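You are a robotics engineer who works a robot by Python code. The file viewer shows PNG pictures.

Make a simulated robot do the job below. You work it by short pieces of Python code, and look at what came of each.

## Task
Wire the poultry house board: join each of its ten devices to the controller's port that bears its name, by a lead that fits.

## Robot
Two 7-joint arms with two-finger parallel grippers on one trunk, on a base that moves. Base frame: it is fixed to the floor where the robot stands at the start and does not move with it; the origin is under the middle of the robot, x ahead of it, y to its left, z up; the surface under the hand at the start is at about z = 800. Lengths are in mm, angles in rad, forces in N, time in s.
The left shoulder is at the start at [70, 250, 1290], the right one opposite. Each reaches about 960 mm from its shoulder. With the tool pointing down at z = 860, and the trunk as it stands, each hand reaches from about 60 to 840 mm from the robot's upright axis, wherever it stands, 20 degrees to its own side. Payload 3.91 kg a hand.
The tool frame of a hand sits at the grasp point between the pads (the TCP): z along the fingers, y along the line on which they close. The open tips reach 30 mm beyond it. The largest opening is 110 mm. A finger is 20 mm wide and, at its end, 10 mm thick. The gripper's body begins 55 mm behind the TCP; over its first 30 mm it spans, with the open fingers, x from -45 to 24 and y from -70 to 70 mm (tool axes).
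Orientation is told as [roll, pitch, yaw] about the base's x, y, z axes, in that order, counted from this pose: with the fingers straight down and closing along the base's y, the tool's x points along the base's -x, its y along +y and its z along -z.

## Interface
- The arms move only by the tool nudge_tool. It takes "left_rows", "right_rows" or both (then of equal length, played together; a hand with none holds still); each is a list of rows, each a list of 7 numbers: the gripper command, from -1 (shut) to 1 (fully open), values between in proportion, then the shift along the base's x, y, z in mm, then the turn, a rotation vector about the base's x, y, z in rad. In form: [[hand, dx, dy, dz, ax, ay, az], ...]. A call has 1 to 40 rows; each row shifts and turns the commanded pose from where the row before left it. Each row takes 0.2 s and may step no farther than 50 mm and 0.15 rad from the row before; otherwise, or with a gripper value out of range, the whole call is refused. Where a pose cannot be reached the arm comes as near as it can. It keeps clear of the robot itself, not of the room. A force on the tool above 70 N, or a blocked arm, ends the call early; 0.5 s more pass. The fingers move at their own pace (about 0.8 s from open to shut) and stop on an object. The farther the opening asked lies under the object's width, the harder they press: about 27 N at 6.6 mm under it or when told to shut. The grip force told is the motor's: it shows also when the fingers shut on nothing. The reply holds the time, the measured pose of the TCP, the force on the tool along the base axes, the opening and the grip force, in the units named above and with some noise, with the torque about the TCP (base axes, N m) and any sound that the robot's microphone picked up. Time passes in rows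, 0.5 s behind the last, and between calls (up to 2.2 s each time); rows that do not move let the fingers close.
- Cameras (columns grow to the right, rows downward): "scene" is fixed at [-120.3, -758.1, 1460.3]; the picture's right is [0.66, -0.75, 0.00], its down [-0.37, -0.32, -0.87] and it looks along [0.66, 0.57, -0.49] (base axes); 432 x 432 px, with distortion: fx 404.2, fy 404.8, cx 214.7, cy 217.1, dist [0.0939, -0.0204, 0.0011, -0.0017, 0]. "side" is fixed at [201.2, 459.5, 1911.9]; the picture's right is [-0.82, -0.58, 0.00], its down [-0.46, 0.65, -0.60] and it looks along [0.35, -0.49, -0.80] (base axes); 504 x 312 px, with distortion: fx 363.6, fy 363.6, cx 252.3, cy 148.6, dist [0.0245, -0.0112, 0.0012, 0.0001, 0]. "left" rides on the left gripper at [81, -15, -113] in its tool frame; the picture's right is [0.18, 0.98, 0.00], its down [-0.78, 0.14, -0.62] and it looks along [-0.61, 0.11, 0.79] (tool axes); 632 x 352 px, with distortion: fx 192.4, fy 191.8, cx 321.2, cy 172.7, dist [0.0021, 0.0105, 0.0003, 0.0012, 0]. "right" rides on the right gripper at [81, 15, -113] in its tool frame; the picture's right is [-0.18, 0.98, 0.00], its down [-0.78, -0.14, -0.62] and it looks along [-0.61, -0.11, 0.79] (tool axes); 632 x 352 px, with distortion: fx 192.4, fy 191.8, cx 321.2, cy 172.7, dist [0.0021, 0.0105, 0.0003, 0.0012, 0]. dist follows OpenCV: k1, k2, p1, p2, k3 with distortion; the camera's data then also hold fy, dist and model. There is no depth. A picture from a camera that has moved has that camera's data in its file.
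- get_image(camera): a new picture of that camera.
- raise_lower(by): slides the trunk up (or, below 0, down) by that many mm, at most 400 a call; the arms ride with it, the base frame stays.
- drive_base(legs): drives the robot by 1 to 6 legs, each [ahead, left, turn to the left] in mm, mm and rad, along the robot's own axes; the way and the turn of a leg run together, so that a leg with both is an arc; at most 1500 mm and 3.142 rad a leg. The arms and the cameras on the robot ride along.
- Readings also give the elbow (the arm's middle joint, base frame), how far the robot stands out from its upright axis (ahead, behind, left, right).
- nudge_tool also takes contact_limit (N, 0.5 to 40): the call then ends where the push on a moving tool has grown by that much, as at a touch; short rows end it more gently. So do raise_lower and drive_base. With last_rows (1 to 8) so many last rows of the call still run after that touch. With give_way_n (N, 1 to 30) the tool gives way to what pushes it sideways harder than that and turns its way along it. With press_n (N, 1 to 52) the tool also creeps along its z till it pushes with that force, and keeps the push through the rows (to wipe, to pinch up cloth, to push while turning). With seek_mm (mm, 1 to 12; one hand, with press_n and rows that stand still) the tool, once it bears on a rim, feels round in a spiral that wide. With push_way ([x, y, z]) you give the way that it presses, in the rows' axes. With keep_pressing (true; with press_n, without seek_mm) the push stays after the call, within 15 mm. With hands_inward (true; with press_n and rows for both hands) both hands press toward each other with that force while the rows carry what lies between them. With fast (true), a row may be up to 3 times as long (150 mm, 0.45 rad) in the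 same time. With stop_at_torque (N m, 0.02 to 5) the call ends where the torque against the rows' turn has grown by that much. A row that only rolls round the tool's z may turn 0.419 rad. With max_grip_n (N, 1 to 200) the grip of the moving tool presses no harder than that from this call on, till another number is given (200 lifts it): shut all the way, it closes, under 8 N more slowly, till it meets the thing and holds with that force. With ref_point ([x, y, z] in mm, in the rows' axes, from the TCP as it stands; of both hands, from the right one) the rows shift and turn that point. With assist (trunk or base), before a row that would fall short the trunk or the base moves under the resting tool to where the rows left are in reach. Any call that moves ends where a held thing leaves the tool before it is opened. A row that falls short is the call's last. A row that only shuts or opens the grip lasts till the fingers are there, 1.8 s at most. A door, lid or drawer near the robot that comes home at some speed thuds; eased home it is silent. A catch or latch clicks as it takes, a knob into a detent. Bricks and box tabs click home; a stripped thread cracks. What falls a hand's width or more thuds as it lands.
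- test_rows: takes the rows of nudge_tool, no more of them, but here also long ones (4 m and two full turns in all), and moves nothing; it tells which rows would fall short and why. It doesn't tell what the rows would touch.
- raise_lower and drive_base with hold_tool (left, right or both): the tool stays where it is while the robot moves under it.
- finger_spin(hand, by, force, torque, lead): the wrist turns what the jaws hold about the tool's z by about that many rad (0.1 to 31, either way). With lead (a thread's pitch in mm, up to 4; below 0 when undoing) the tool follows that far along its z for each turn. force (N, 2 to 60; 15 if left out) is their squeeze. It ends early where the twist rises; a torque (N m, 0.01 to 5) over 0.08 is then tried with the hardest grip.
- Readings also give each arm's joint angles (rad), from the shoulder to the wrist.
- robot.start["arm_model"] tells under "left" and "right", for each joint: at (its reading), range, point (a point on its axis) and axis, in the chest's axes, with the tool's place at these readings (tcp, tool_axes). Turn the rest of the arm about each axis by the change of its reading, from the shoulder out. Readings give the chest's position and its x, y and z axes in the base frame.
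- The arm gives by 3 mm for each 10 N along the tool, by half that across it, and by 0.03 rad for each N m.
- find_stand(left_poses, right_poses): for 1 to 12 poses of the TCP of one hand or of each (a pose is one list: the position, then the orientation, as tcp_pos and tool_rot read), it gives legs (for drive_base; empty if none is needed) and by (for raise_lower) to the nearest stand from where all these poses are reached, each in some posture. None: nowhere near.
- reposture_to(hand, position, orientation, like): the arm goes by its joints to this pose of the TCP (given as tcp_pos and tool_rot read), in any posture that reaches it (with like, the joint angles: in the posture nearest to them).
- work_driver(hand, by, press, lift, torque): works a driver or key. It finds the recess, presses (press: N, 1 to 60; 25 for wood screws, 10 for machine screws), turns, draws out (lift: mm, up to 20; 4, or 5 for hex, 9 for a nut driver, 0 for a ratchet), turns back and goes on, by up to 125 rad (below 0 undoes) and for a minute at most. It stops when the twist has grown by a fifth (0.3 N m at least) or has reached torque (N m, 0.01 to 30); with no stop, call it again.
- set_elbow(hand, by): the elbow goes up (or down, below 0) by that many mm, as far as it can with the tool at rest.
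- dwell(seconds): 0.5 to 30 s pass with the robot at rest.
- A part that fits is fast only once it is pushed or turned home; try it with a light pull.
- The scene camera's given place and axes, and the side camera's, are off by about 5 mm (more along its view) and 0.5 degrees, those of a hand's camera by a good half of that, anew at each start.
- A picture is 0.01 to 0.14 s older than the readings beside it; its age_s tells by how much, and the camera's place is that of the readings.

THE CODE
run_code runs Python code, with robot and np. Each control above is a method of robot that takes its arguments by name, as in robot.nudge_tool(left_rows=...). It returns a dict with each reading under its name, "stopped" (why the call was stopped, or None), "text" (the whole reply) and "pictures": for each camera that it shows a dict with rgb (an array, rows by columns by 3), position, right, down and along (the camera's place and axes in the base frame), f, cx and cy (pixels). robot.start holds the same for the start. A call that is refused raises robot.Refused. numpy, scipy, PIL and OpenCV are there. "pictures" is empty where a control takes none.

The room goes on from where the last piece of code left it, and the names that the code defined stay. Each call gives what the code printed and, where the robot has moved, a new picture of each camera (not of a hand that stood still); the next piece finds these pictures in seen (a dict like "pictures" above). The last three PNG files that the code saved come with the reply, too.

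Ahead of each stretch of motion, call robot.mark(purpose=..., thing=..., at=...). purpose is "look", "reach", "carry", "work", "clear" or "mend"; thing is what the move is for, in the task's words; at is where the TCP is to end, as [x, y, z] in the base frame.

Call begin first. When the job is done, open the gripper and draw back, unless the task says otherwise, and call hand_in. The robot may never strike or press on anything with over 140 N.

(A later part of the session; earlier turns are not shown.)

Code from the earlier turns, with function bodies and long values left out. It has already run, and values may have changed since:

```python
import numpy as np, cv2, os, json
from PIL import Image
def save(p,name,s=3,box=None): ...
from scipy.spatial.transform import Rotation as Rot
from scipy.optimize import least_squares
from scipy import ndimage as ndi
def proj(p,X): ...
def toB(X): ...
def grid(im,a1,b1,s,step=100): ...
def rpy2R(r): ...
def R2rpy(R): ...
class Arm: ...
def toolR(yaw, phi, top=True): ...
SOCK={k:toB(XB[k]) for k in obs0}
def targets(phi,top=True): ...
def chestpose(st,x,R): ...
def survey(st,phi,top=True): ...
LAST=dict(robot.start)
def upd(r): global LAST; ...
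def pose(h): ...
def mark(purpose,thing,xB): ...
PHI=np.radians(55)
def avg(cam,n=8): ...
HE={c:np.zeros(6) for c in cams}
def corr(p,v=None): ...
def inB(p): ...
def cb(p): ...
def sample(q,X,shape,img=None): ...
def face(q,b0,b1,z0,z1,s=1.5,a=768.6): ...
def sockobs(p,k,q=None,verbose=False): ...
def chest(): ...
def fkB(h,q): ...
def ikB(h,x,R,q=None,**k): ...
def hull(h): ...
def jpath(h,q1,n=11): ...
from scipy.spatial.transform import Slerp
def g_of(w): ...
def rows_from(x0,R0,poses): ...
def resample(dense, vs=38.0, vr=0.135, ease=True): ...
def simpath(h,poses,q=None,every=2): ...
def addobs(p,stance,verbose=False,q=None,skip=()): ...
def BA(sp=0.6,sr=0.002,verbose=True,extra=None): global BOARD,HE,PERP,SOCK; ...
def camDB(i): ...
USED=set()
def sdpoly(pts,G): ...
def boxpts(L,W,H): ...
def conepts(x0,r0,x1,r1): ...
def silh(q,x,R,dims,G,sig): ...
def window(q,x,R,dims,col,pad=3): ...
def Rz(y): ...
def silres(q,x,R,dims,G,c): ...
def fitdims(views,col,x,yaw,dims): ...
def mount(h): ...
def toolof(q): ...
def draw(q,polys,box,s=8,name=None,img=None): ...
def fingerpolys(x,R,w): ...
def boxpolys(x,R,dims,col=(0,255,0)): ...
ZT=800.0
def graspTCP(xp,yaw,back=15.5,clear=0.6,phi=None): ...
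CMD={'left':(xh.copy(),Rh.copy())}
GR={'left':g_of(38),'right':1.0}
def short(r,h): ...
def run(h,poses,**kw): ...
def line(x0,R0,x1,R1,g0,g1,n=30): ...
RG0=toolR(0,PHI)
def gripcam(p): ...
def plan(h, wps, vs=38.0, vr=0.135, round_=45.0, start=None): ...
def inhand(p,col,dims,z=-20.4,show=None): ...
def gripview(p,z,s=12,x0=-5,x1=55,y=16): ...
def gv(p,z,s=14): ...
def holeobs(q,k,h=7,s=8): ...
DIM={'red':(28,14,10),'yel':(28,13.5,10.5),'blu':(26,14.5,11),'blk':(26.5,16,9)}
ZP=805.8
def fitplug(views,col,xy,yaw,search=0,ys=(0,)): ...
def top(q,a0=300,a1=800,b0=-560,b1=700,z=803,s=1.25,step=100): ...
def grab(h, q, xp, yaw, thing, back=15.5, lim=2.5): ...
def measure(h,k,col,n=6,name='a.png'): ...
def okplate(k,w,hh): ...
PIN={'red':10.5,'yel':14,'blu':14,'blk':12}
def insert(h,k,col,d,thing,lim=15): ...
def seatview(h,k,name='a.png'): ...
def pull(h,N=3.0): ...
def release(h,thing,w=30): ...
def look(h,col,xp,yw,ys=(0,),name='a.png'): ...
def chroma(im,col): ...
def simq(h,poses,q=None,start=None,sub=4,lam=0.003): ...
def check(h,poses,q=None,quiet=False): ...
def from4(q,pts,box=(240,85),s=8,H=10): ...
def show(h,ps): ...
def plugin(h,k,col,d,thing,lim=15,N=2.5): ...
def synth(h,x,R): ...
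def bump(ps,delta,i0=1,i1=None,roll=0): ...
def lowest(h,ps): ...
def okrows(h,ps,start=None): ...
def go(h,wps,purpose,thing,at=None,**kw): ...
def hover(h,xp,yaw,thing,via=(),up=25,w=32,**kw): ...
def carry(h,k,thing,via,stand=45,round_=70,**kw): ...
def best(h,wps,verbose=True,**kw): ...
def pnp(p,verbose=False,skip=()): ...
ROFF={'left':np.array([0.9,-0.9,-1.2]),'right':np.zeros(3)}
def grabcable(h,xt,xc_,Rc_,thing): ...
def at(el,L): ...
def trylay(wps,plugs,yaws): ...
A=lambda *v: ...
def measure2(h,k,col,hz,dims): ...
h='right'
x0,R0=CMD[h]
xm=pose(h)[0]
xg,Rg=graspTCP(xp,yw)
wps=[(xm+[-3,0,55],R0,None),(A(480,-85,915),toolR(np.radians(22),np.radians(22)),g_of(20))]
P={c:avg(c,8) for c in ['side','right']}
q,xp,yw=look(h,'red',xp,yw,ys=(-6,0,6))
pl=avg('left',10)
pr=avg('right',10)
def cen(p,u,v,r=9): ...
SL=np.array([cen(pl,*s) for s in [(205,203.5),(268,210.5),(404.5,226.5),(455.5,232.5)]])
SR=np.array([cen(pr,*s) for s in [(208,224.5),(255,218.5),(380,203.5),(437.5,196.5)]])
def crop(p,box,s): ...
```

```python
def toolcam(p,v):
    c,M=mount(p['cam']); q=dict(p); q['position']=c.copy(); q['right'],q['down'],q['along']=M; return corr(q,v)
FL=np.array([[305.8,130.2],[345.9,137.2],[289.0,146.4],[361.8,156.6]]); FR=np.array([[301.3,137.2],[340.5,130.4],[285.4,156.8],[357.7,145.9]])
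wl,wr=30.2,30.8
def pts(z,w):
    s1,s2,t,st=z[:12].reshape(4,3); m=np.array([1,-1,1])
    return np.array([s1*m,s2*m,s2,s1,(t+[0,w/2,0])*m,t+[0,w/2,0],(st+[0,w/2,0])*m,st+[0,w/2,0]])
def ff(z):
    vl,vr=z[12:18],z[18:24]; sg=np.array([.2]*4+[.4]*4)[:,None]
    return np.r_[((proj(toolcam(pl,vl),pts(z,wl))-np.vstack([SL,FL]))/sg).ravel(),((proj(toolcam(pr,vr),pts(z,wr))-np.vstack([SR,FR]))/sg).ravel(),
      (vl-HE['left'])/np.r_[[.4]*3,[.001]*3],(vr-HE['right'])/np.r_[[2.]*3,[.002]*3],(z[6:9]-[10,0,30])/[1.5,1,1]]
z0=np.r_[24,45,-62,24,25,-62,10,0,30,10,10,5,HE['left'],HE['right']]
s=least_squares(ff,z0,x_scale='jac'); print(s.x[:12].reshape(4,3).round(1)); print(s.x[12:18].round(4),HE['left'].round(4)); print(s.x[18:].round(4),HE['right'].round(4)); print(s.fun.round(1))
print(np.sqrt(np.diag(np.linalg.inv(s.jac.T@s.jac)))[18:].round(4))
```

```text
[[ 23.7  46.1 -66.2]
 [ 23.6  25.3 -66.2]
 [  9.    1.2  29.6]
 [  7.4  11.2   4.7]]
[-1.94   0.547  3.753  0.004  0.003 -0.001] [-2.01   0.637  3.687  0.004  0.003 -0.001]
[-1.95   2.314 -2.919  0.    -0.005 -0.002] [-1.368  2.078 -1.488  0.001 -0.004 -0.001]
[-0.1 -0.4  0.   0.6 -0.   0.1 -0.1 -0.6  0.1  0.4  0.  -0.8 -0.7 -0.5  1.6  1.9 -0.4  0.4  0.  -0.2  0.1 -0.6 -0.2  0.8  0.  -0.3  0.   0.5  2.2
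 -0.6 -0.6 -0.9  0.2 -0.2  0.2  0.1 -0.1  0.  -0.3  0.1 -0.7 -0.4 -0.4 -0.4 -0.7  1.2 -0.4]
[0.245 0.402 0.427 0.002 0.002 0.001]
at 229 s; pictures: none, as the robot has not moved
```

```python
HE['right']=s.x[18:]-(s.x[12:18]-HE['left'])*[1,-1,1,1,-1,-1]*0; ROFF['right']=A(0,0,-2)
def grab(h,q,xp,yaw,thing,back=15.5,lim=2.5):
    xt,Rt=toolof(q); xg,Rg=graspTCP(xp,yaw,back); x0,R0=CMD[h]; g=GR[h]; zoff=pose(h)[0][2]-x0[2]
    d=xg-xt; dz=(824.6-xt[2]); d[2]=0
    ang=np.linalg.norm(Rot.from_matrix(Rg@R0.T).as_rotvec()); print('grab correction',d.round(1),'turn %.1f deg'%np.degrees(ang),'down %.1f'%dz)
    n0=max(2,int(np.ceil(ang/0.07)),int(np.ceil(np.linalg.norm(d)/5))); sl=Slerp([0,1],Rot.from_matrix([R0,Rg])); z1=min(dz+13,0)
    ps=[(x0+d*(i+1)/n0+[0,0,z1*(i+1)/n0],sl((i+1)/n0).as_matrix(),g) for i in range(n0)]
    ps+=[(x0+d+[0,0,dz+k],Rg,g) for k in(8,4,1.5,0,-1.5,-3,-4.5)]
    mark('reach',thing,xg); r=run(h,ps,contact_limit=lim); zm=pose(h)[0][2]
    CMD[h]=(np.r_[(x0+d)[:2],zm],Rg)
    if not r['stopped'] or zm>{'left':828.0,'right':829.5}[h]: print('UNEXPECTED touch height',zm); return False
    r=run(h,[(CMD[h][0]+[0,0,0.4],Rg,-1)]); return 10<LAST[h+'_grip_width']<19
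q,xp,yw=look(h,'red',xp,yw)
print(grab(h,q,xp,yw,'FAN lead'))
p=avg(h,6); q=pnp(p,True); print(toolof(q)[0]); xp2,yw2,c=fitplug([q],'red',xp[:2],yw); print(xp2,np.degrees(yw2),c)
draw(q,boxpolys(xp2,Rz(yw2),DIM['red']),(240,85,410,205),8,'a.png')
```

```text
pnp [] [] [-0.33   0.818  0.37   0.     0.     0.   ]  cam-reading [ 0.5  0.3 -1.6]
plug [449.6   5.9 805.8] yaw 71.6 fit 0.111 tool [439.  -29.8 850. ]
grab correction [-0.2  3.2  0. ] turn 0.4 deg down -25.4
t 231.2 stop stopped in row 8 (right hand): the force on the tool changed by as much as was asked; the commanded pose now lies on the row's line, as far along as the tool got | tcp [438.7 -23.2 825.3] F [-0.7 -0.2  0.2] w 30.8 gf 0.0 q [ 0.96  0.69 -1.68  2.06  0.52 -0.46 -2.66] elb [ 328. -529. 1017.]
   >> stopped in row 8 (right hand): the force on the tool changed by as much as was asked; the commanded pose now lies on the row's line, as far along as the tool got
t 231.7 stop None | tcp [438.2 -24.2 825.8] F [-0.2  0.6  1.7] w 13.8 gf 27.1 q [ 0.98  0.69 -1.7   2.06  0.5  -0.45 -2.63] elb [ 333. -530. 1022.]
True
pnp [] [] [ 0.175  1.058  0.986  0.001 -0.    -0.   ]  cam-reading [ 0.2  0.5 -0.9]
[438.401 -23.696 824.878]
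[447.613   7.129 805.8  ] 72.33624671256476 0.18926912546766644
at 232 s; pictures: scene, right, side, a.png
```

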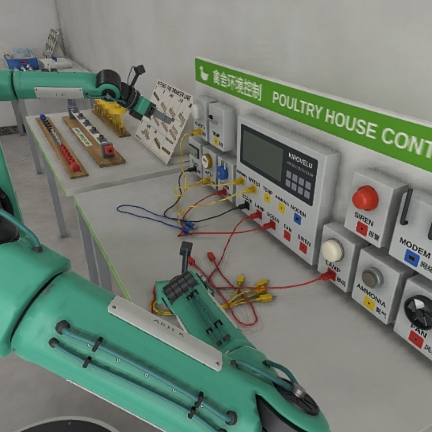

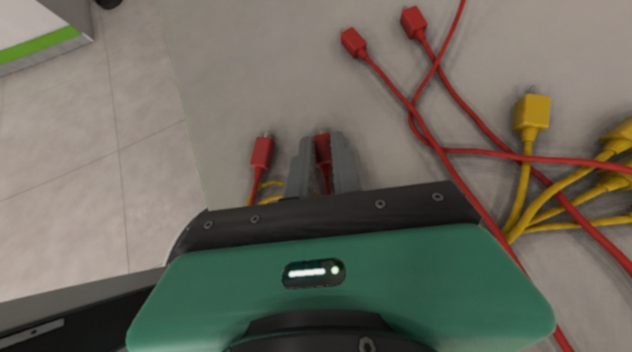

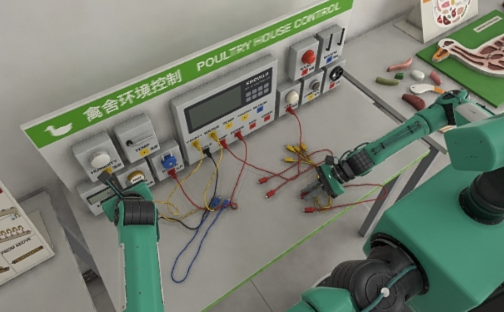

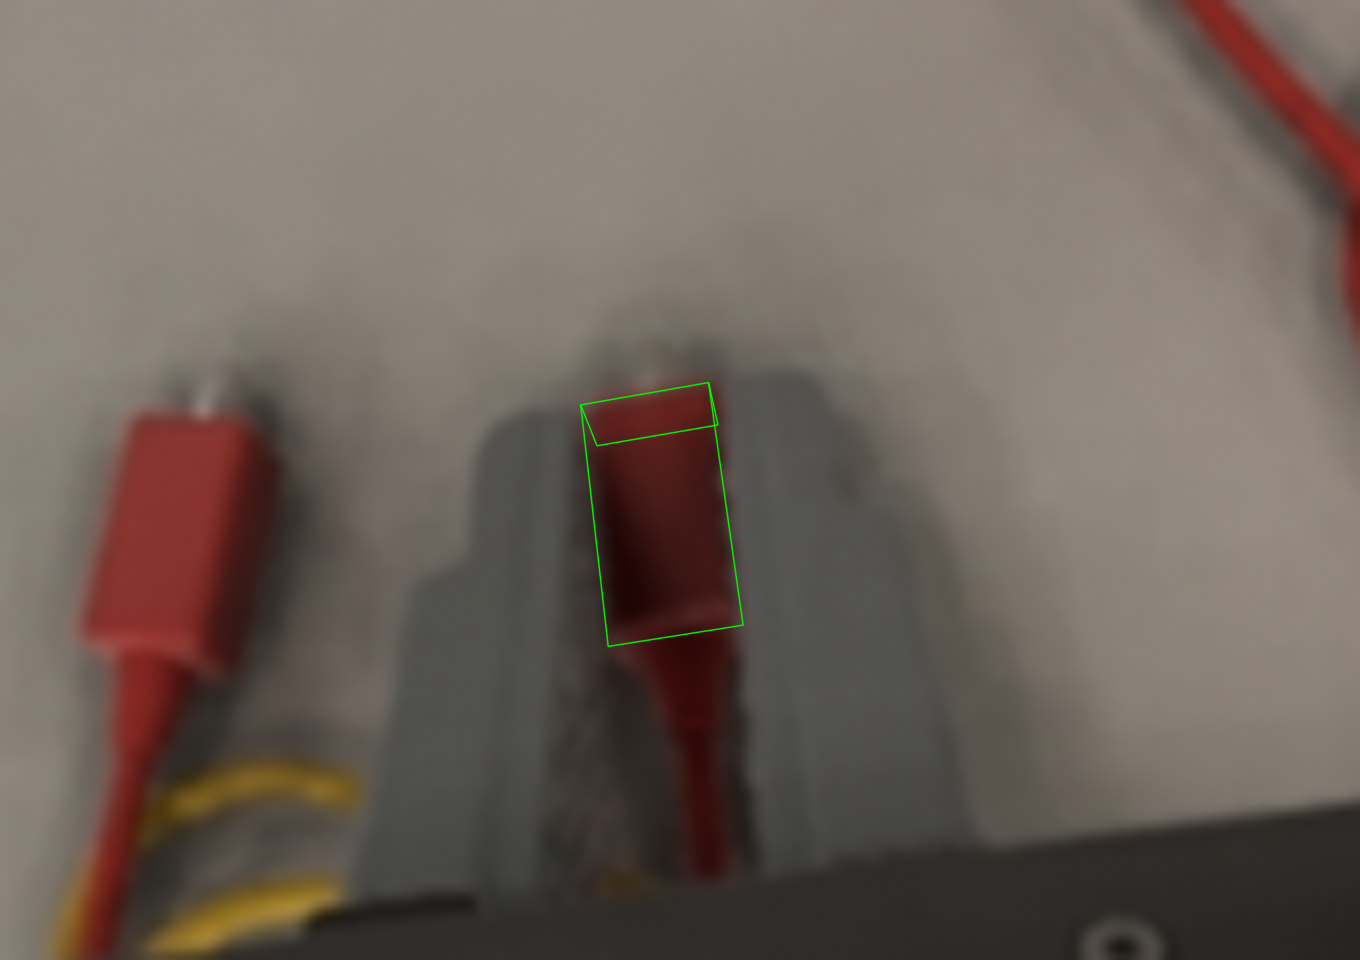

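```python
ROFF['right']=A(0,0,-1); x0=CMD[h][0]
r=carry(h,'dFAN','FAN lead',via=[(x0+[25,5,70],CMD[h][1],None),(A(590,-130,925),toolR(np.radians(35),PHI),None),(A(630,-400,890),RG0,None)],stand=45,round_=80)
if r and not r['stopped']: d,q=measure(h,'dFAN','red')
```

```text
rows 17 min margin 0.36 max err 0.0 max dq 0.10 elbow z min 1038 end q [ 0.89  1.06 -1.27  1.74  0.3  -0.71 -1.95] elbow [ 242. -627. 1075.] | every row is in reach
t 235.6 stop None | tcp [ 689.5 -415.9  869. ] F [-0.9 -0.2 -0.2] w 13.8 gf 26.6 q [ 0.9   1.05 -1.28  1.74  0.29 -0.71 -1.94] elb [ 242. -627. 1074.]
pnp ['dAMM', 'dFAN'] [] [ 0.972  0.175  1.389 -0.    -0.001 -0.001] max px 0.02 cam-reading [0.9 0.  0. ]
hole off [ 0.    0.2  -0.47] 5.9 5.9
in hand [ 31.79  -0.12 -18.4 ] w 13.7 | tool [ 690.4 -415.9  869. ] rot err [-0.002 -0.005  0.003] | to go [45.93 -1.94  0.29]
at 236 s; pictures: scene, right, side, a.png
```

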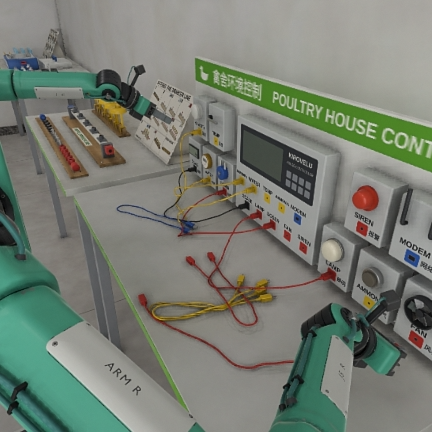

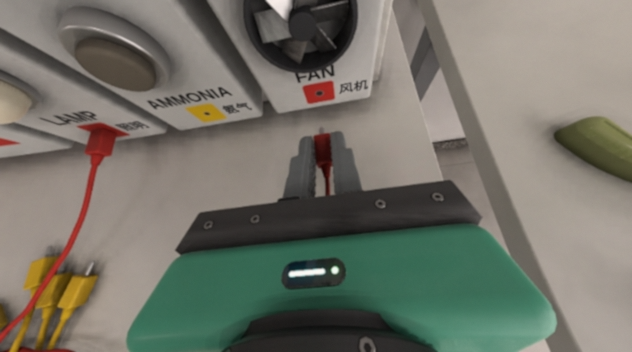

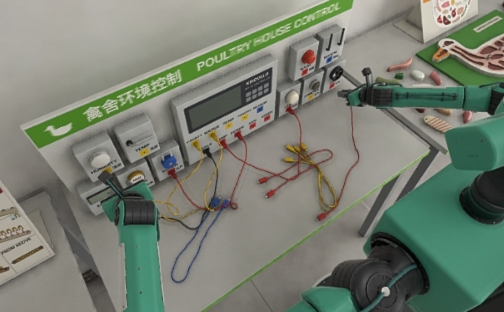

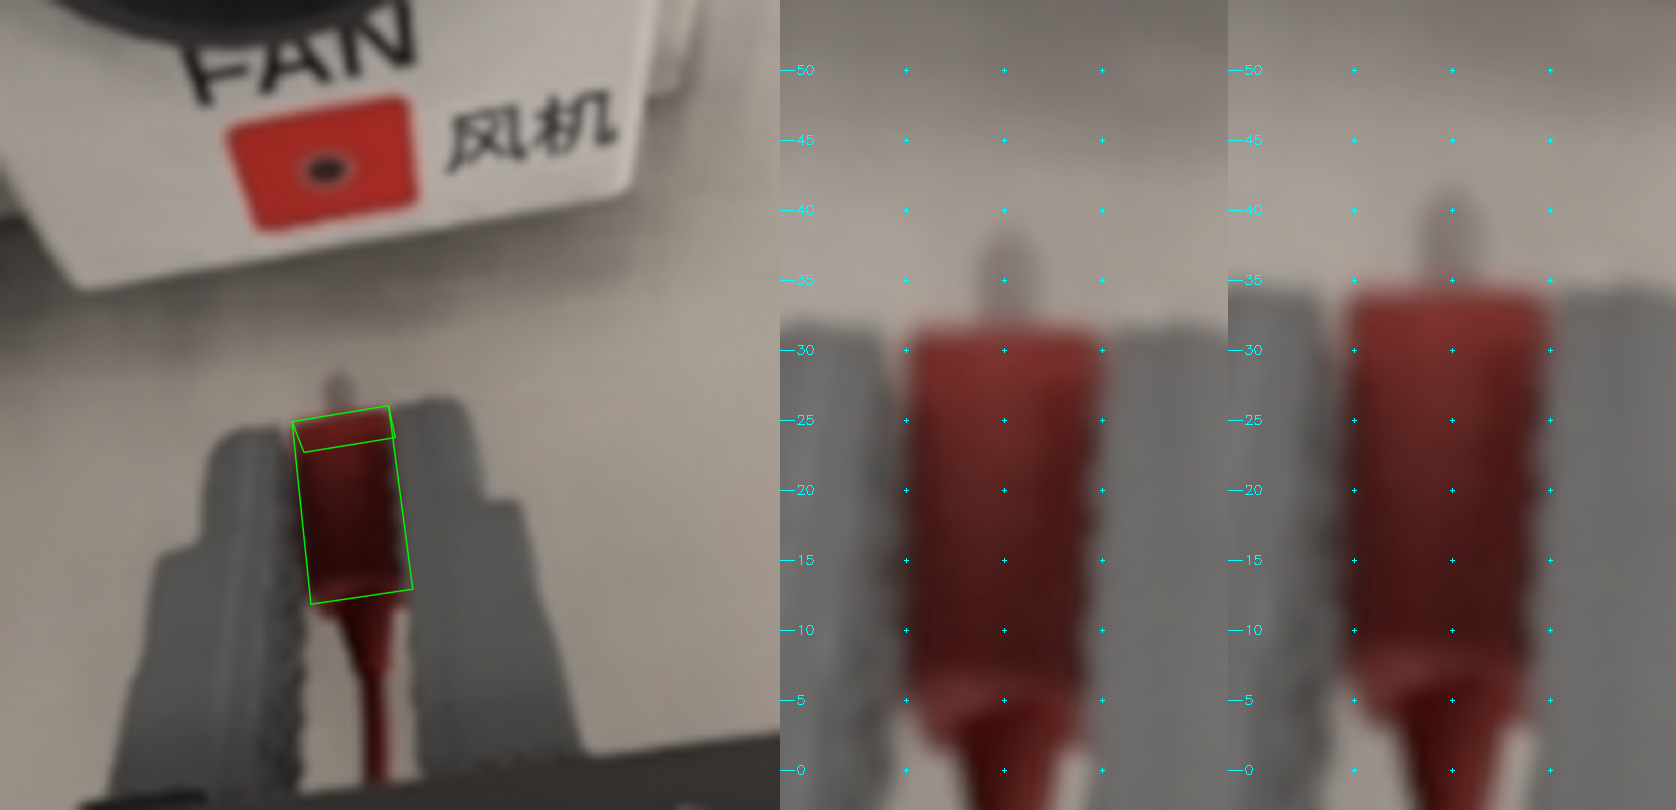

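```python
def Ry(a): return Rot.from_rotvec([0,a,0]).as_matrix()
def aim(h,k,q,ph,pitch):
    # ph: plug's front-face centre in the grip frame; pitch>0: nose down in the hand. Gives the TCP's way to the seat and the hand's orientation
    xt,Rt=toolof(q); RGp=Ry(-pitch); Rerr=Rt@CMD[h][1].T
    tgt=sockobs(q['raw'],k,q=q)[3] if k in q['obs'] else SOCK[k]
    d=tgt-[0,0,.15]+[8,0,0]-(xt+Rerr@(RGp@ph+[8,0,0])); print('to go',d.round(2)); return d,RGp@RG0
def insert(h,k,col,d,thing,lim=15,R=None):
    x0,R0=CMD[h]; R=RG0 if R is None else R; xm0=pose(h)[0]; D=d[0]; P=PIN[col]; lat=np.array([0,d[1],d[2]]); sl=Slerp([0,1],Rot.from_matrix([R0,R]))
    free=D-P-3; n=max(1,int(np.ceil(free/10))); steps=[(free*(i+1)/n,min(1,(i+1)/max(1,n-1))) for i in range(n)]
    steps+=[(a,1) for a in np.arange(free+3.5,D+14,3.5)]
    ps=[(x0+lat*f+[a,0,0],sl(f).as_matrix(),-1) for a,f in steps]
    mark('work',thing,x0+lat+[D,0,0]); r=run(h,ps,contact_limit=lim)
    went=pose(h)[0][0]-xm0[0]; CMD[h]=(x0+lat+[went,0,0],R)
    print('went %.1f of %.1f'%(went,D),'snap' if 'snap' in r['text'] or 'click' in r['text'] else 'no snap'); return r,D-went
def pull(h,N=3.0):
    x0,R=CMD[h]; xm0=pose(h)[0]; F=toB(LAST[h+'_force'])[0]; a=float(np.clip((N-F)/2.1,1.5,9))
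    r=run(h,[(x0+[-a,0,0],R,-1)]*3); Fa=toB(LAST[h+'_force'])[0]; mv=pose(h)[0][0]-xm0[0]
    print('pull %.1f N, moved %.1f of %.1f'%(Fa,mv,-a)); return Fa>1.2
def release(h,thing,w=30):
    F=toB(LAST[h+'_force']); x0,R=CMD[h]; d=np.array([np.clip(F[0]/2.4,-2,2),0,0])
    xm=pose(h)[0]; mark('clear',thing,xm+[-45,0,30])
    r=run(h,[(x0+d,R,g_of(w))]*2); CMD[h]=(0.5*(pose(h)[0]+CMD[h][0]),R); return r
def plugin(h,k,col,d,thing,lim=15,N=2.5,R=None):
    r,left=insert(h,k,col,d,thing,lim,R); q=seatview(h,k)
    snap='snap' in r['text'] or 'click' in r['text']
    if snap and abs(left)<2.5:
        ok=pull(h,N)
        if ok: USED.add(k)
        return ok,q
    return False,q
d,Ri=aim(h,'dFAN',q,A(31.0,-0.1,-18.4),np.radians(8)); print(Ri[:,2])
ok,q=plugin(h,'dFAN','red',d,'FAN lead',R=Ri); print(ok)
```

```text
to go [44.49 -1.98 -4.21]
[ 0.891  0.    -0.454]
t 239.0 stop stopped in row 11 (right hand): the force on the tool changed by as much as was asked; the commanded pose now lies on the row's line, as far along as the tool got | tcp [ 733.2 -417.3  866.1] F [-5.4 -0.5  2. ] w 13.8 gf 27.2 q [ 0.86  0.96 -1.23  1.6   0.09 -0.62 -1.84] elb [ 260. -605. 1051.]
   >> heard: snap
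   >> stopped in row 11 (right hand): the force on the tool changed by as much as was asked; the commanded pose now lies on the row's line, as far along as the tool got
went 43.7 of 44.5 snap
pnp ['dAMM'] [] [ 1.445 -0.059  0.84  -0.    -0.001 -0.   ] max px 0.02 cam-reading [ 0.5 -0.2 -0.8]
tool [ 733.7 -417.5  865.3] rel socket [ 34.5  -0.4 -14. ]
t 239.6 stop None | tcp [ 733.2 -417.2  865.9] F [ 4.1 -1.9  1.1] w 13.8 gf 27.1 q [ 0.85  0.96 -1.22  1.61  0.08 -0.62 -1.83] elb [ 257. -607. 1047.]
   >> left_mean force: [0.12, -0.17, -0.15]
   >> right_mean force: [2.94, -3.15, 1.41]
pull 4.1 N, moved -0.0 of -3.7
True
at 240 s; pictures: scene, right, side, a.png
```

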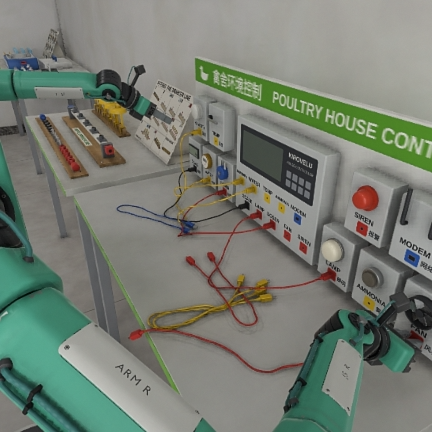

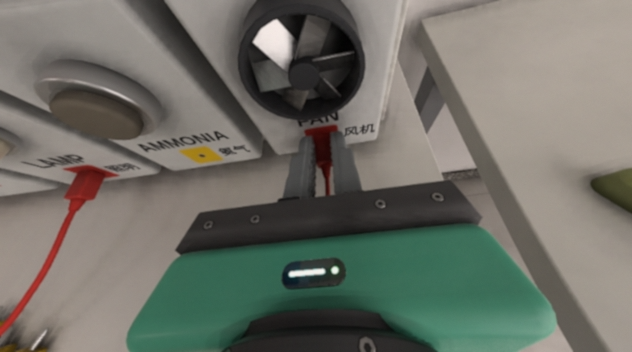

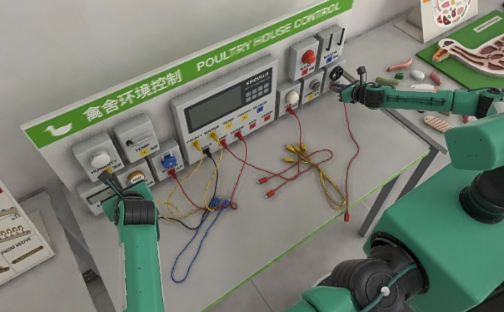

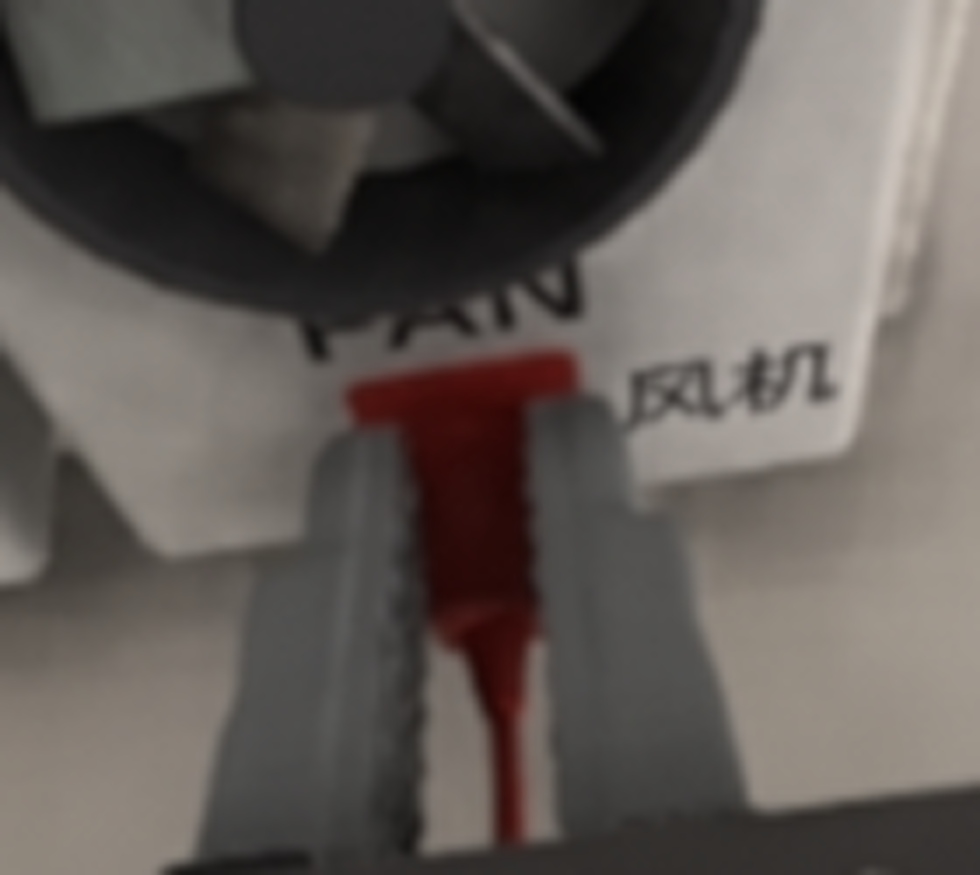

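```python
P={c:avg(c,8) for c in ['scene','side']}
qs=cb(P['side']); qc=cb(P['scene'])
a1=top(qs,270,790,-480,150,s=2,step=50,z=804); Image.fromarray(a1).save('a.png')
save(P['scene'],'b.png',7,(115,245,315,390))
save(P['scene'],'c.png',16,(120,300,200,350))
```

```text
at 240 s; pictures: a.png, b.png, c.png
```

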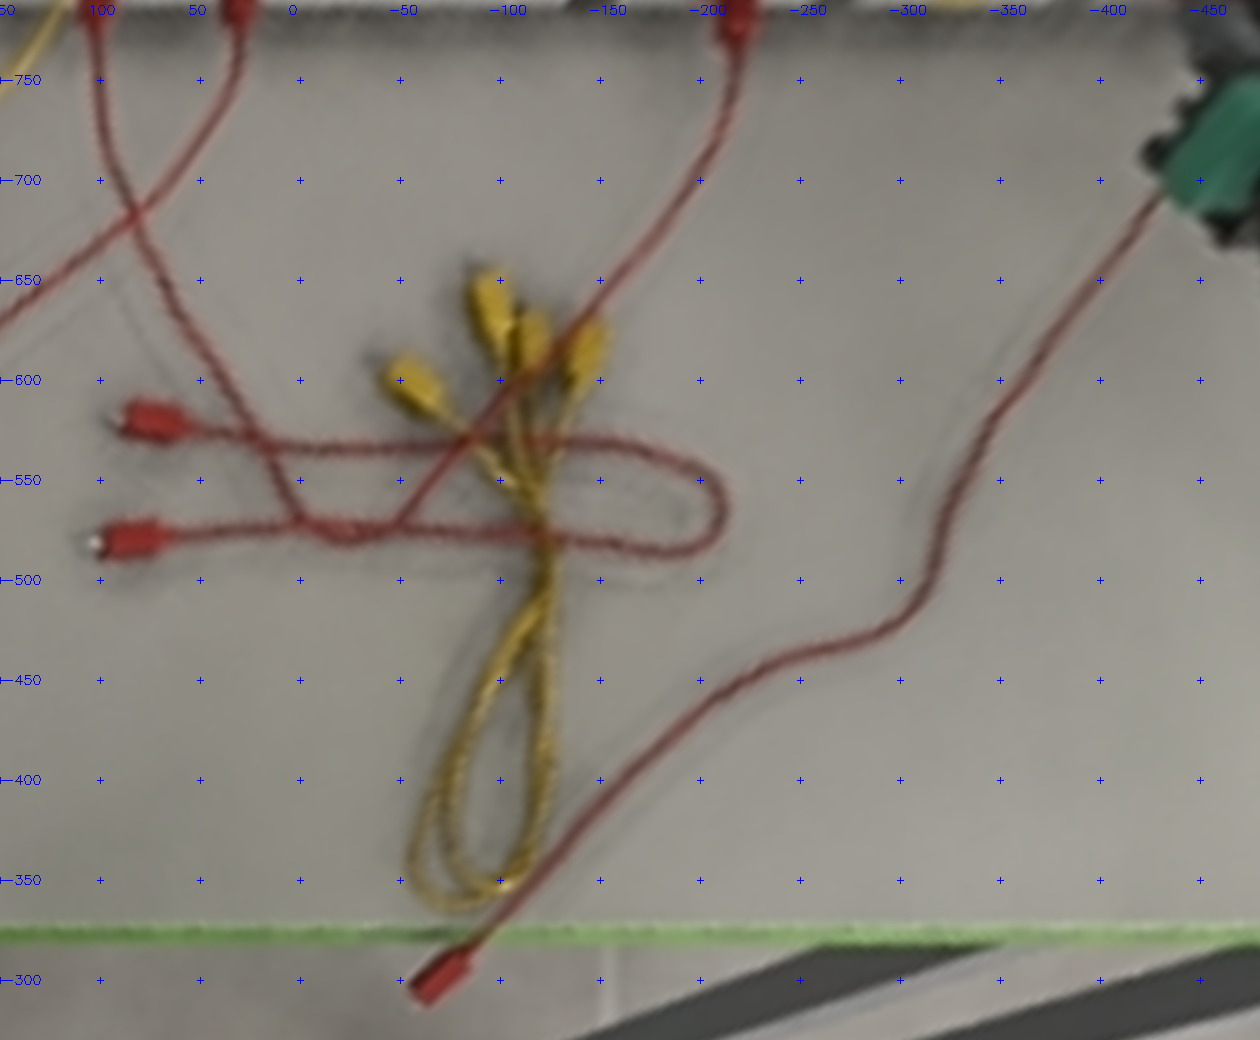

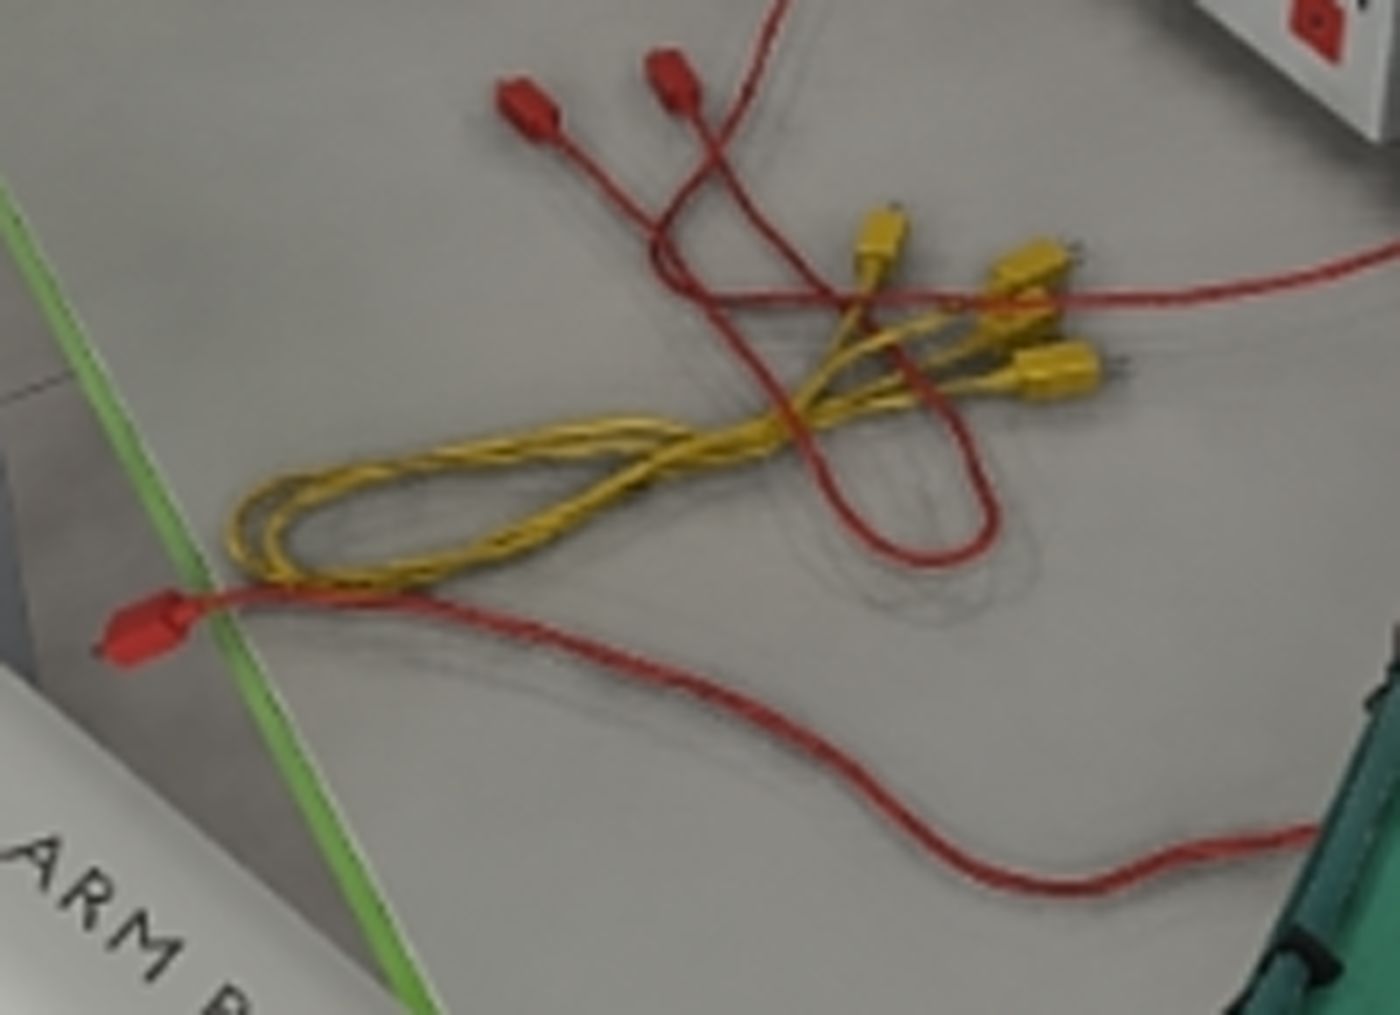

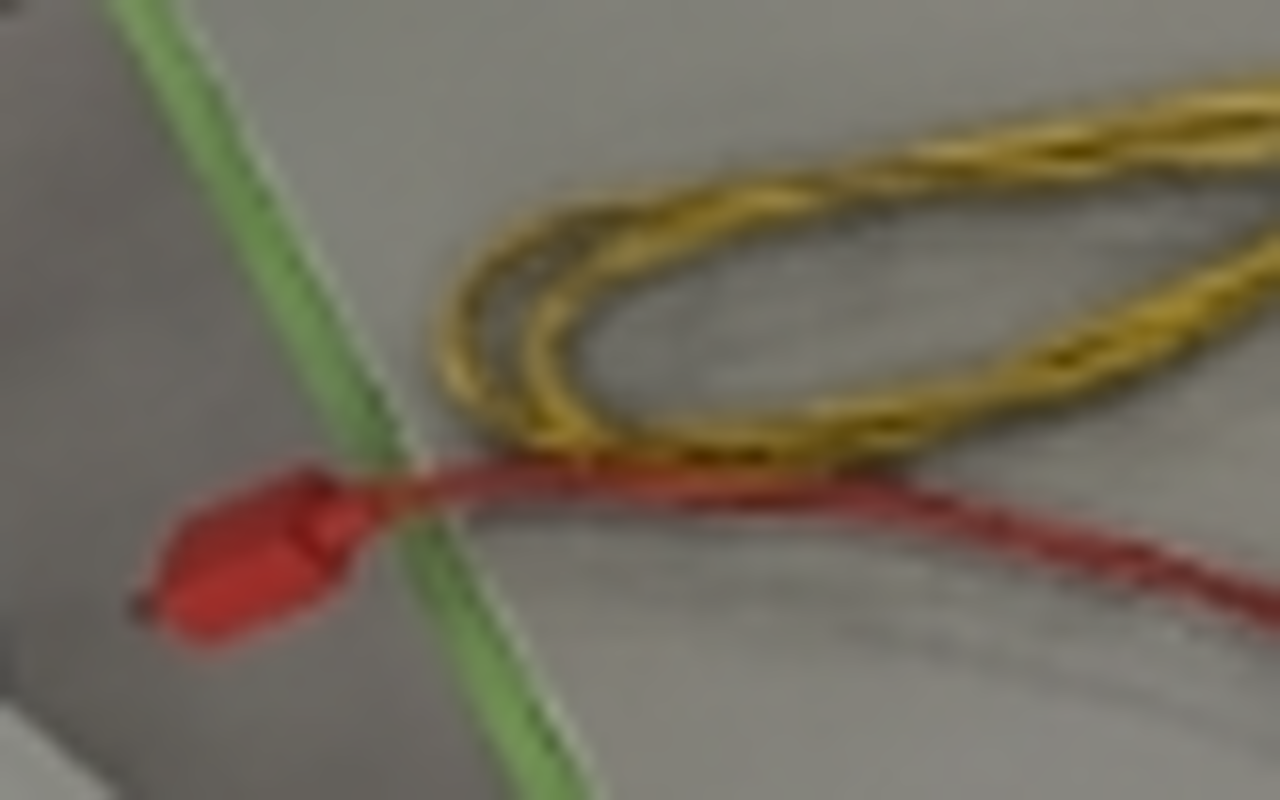

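```python
release(h,'FAN lead'); x0,R0=CMD[h]
Rc=toolR(np.radians(-45),np.radians(8)); cpt=A(397,-162,ZT+.6); xc=cpt-Rc@[-4,0,30]; xc[2]=831.7; print(xc)
wps=[(x0+[-60,0,40],R0,None),(A(520,-260,915),None,g_of(24)),(xc+[0,-3,32],Rc,g_of(24))]
r=go(h,wps,'mend','FAN lead',xc,round_=70)
q=pnp(avg(h,6),True); print(toolof(q)[0])
Image.fromarray(top(q,290,480,-260,-30,s=4.5,step=25,z=803)).save('a.png')
```

```text
t 240.2 stop None | tcp [ 731.5 -415.8  866.3] F [0.4 0.3 0.1] w 29.8 gf 0.1 q [ 0.85  0.96 -1.22  1.61  0.08 -0.62 -1.83] elb [ 255. -610. 1048.]
[ 396.849 -161.849  831.7  ]
pitch -18 cost 3.75
rows 17 min margin 0.13 max err 0.0 max dq 0.18 elbow z min 982 end q [ 0.83  0.62 -1.28  2.25  0.89 -1.88 -0.92] elbow [ 325. -506.  982.] | every row is in reach
t 244.6 stop None | tcp [ 398.1 -164.7  865.7] F [0.1 0.6 0. ] w 24.5 gf 0.1 q [ 0.94  0.64 -1.39  2.25  0.94 -1.8  -0.86] elb [ 343. -516. 1014.]
pnp [] [] [ 0.329 -1.437  0.036 -0.001 -0.    -0.   ]  cam-reading [-0.3  0.9 -0.4]
[ 397.807 -163.818  865.256]
at 245 s; pictures: scene, right, side, a.png
```

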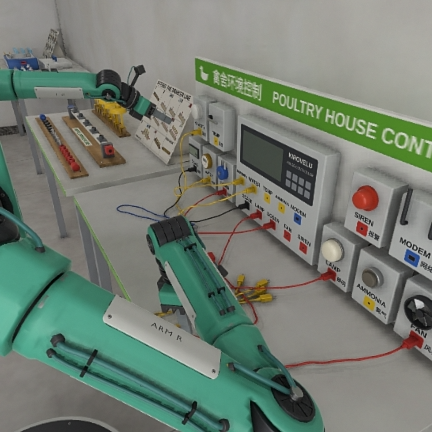

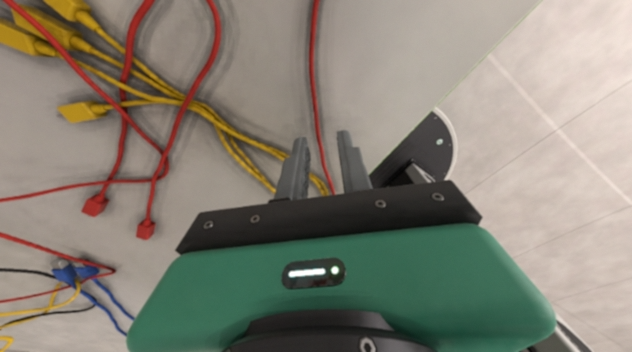

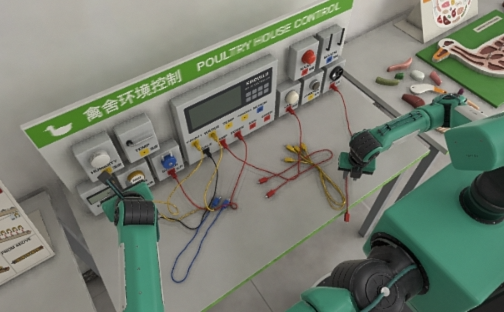

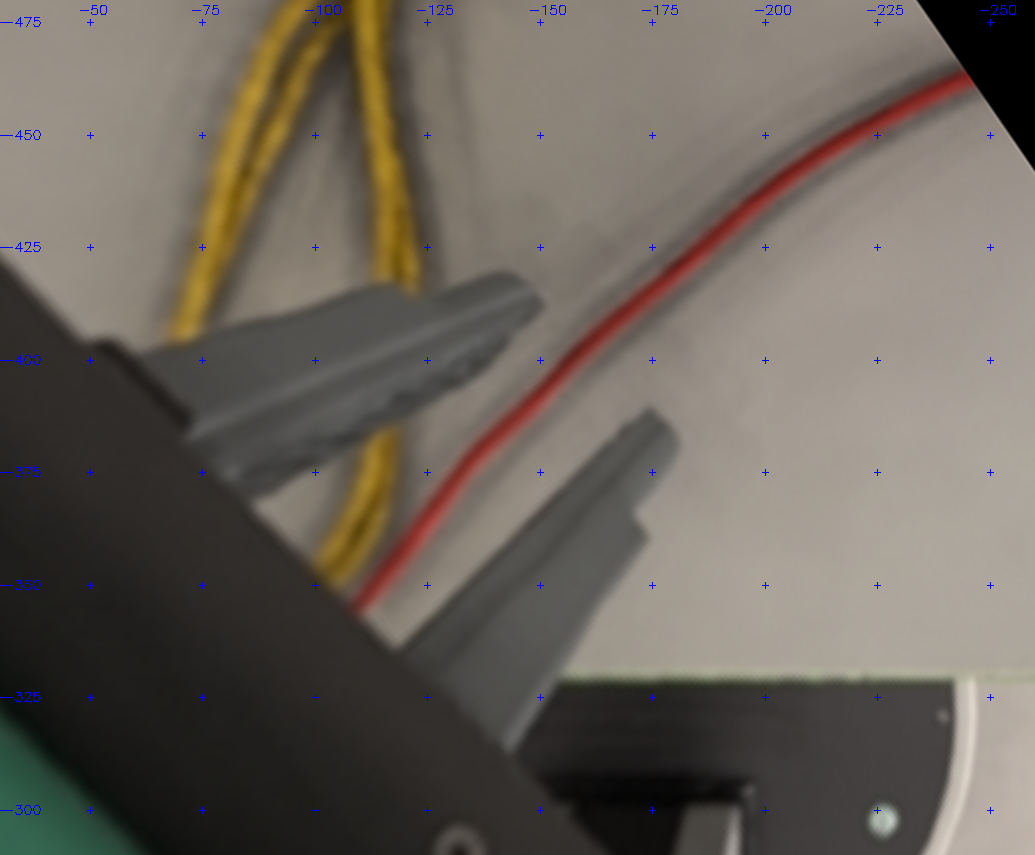

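```python
xt,Rt=toolof(q); xc=A(400,-160,831.7)
ok=grabcable(h,xt,xc,Rc,'FAN lead'); print(ok)
if ok:
    x0=CMD[h][0]; Rc2=toolR(np.radians(-75),np.radians(8))
    r=go(h,[(x0+[8,-25,75],Rc,None),(A(470,-290,885),None,None),(A(505,-385,848),Rc2,None),(A(507,-392,836),Rc2,None)],'mend','FAN lead',round_=40,vs=30)
P={c:avg(c,6) for c in ['scene','side']}
qs=cb(P['side']); Image.fromarray(top(qs,270,790,-540,150,s=2,step=50,z=804)).save('a.png')
```

```text
t 247.0 stop stopped in row 6 (right hand): the force on the tool changed by as much as was asked; the commanded pose now lies on the row's line, as far along as the tool got | tcp [ 398.3 -161.2  830.6] F [0.7 0.1 0.8] w 24.0 gf 0.1 q [ 0.9   0.64 -1.44  2.2   0.87 -1.74 -0.88] elb [ 334. -514. 1000.]
   >> stopped in row 6 (right hand): the force on the tool changed by as much as was asked; the commanded pose now lies on the row's line, as far along as the tool got
t 247.5 stop None | tcp [ 398.  -161.2  831. ] F [ 0.4  0.3 -0.1] w 2.8 gf 26.6 q [ 0.9   0.63 -1.43  2.2   0.87 -1.74 -0.88] elb [ 334. -511.  995.]
True
rows 12 min margin 0.20 max err 0.0 max dq 0.06 elbow z min 1009 end q [ 0.89  1.06 -1.22  1.93  1.07 -1.52 -0.98] elbow [ 242. -626. 1079.] | every row is in reach
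t 251.0 stop None | tcp [ 508.1 -392.7  835. ] F [-0.2  0.   0.3] w 2.8 gf 26.3 q [ 0.94  1.06 -1.27  1.93  1.07 -1.51 -0.97] elb [ 242. -630. 1085.]
at 251 s; pictures: scene, right, side, a.png
```

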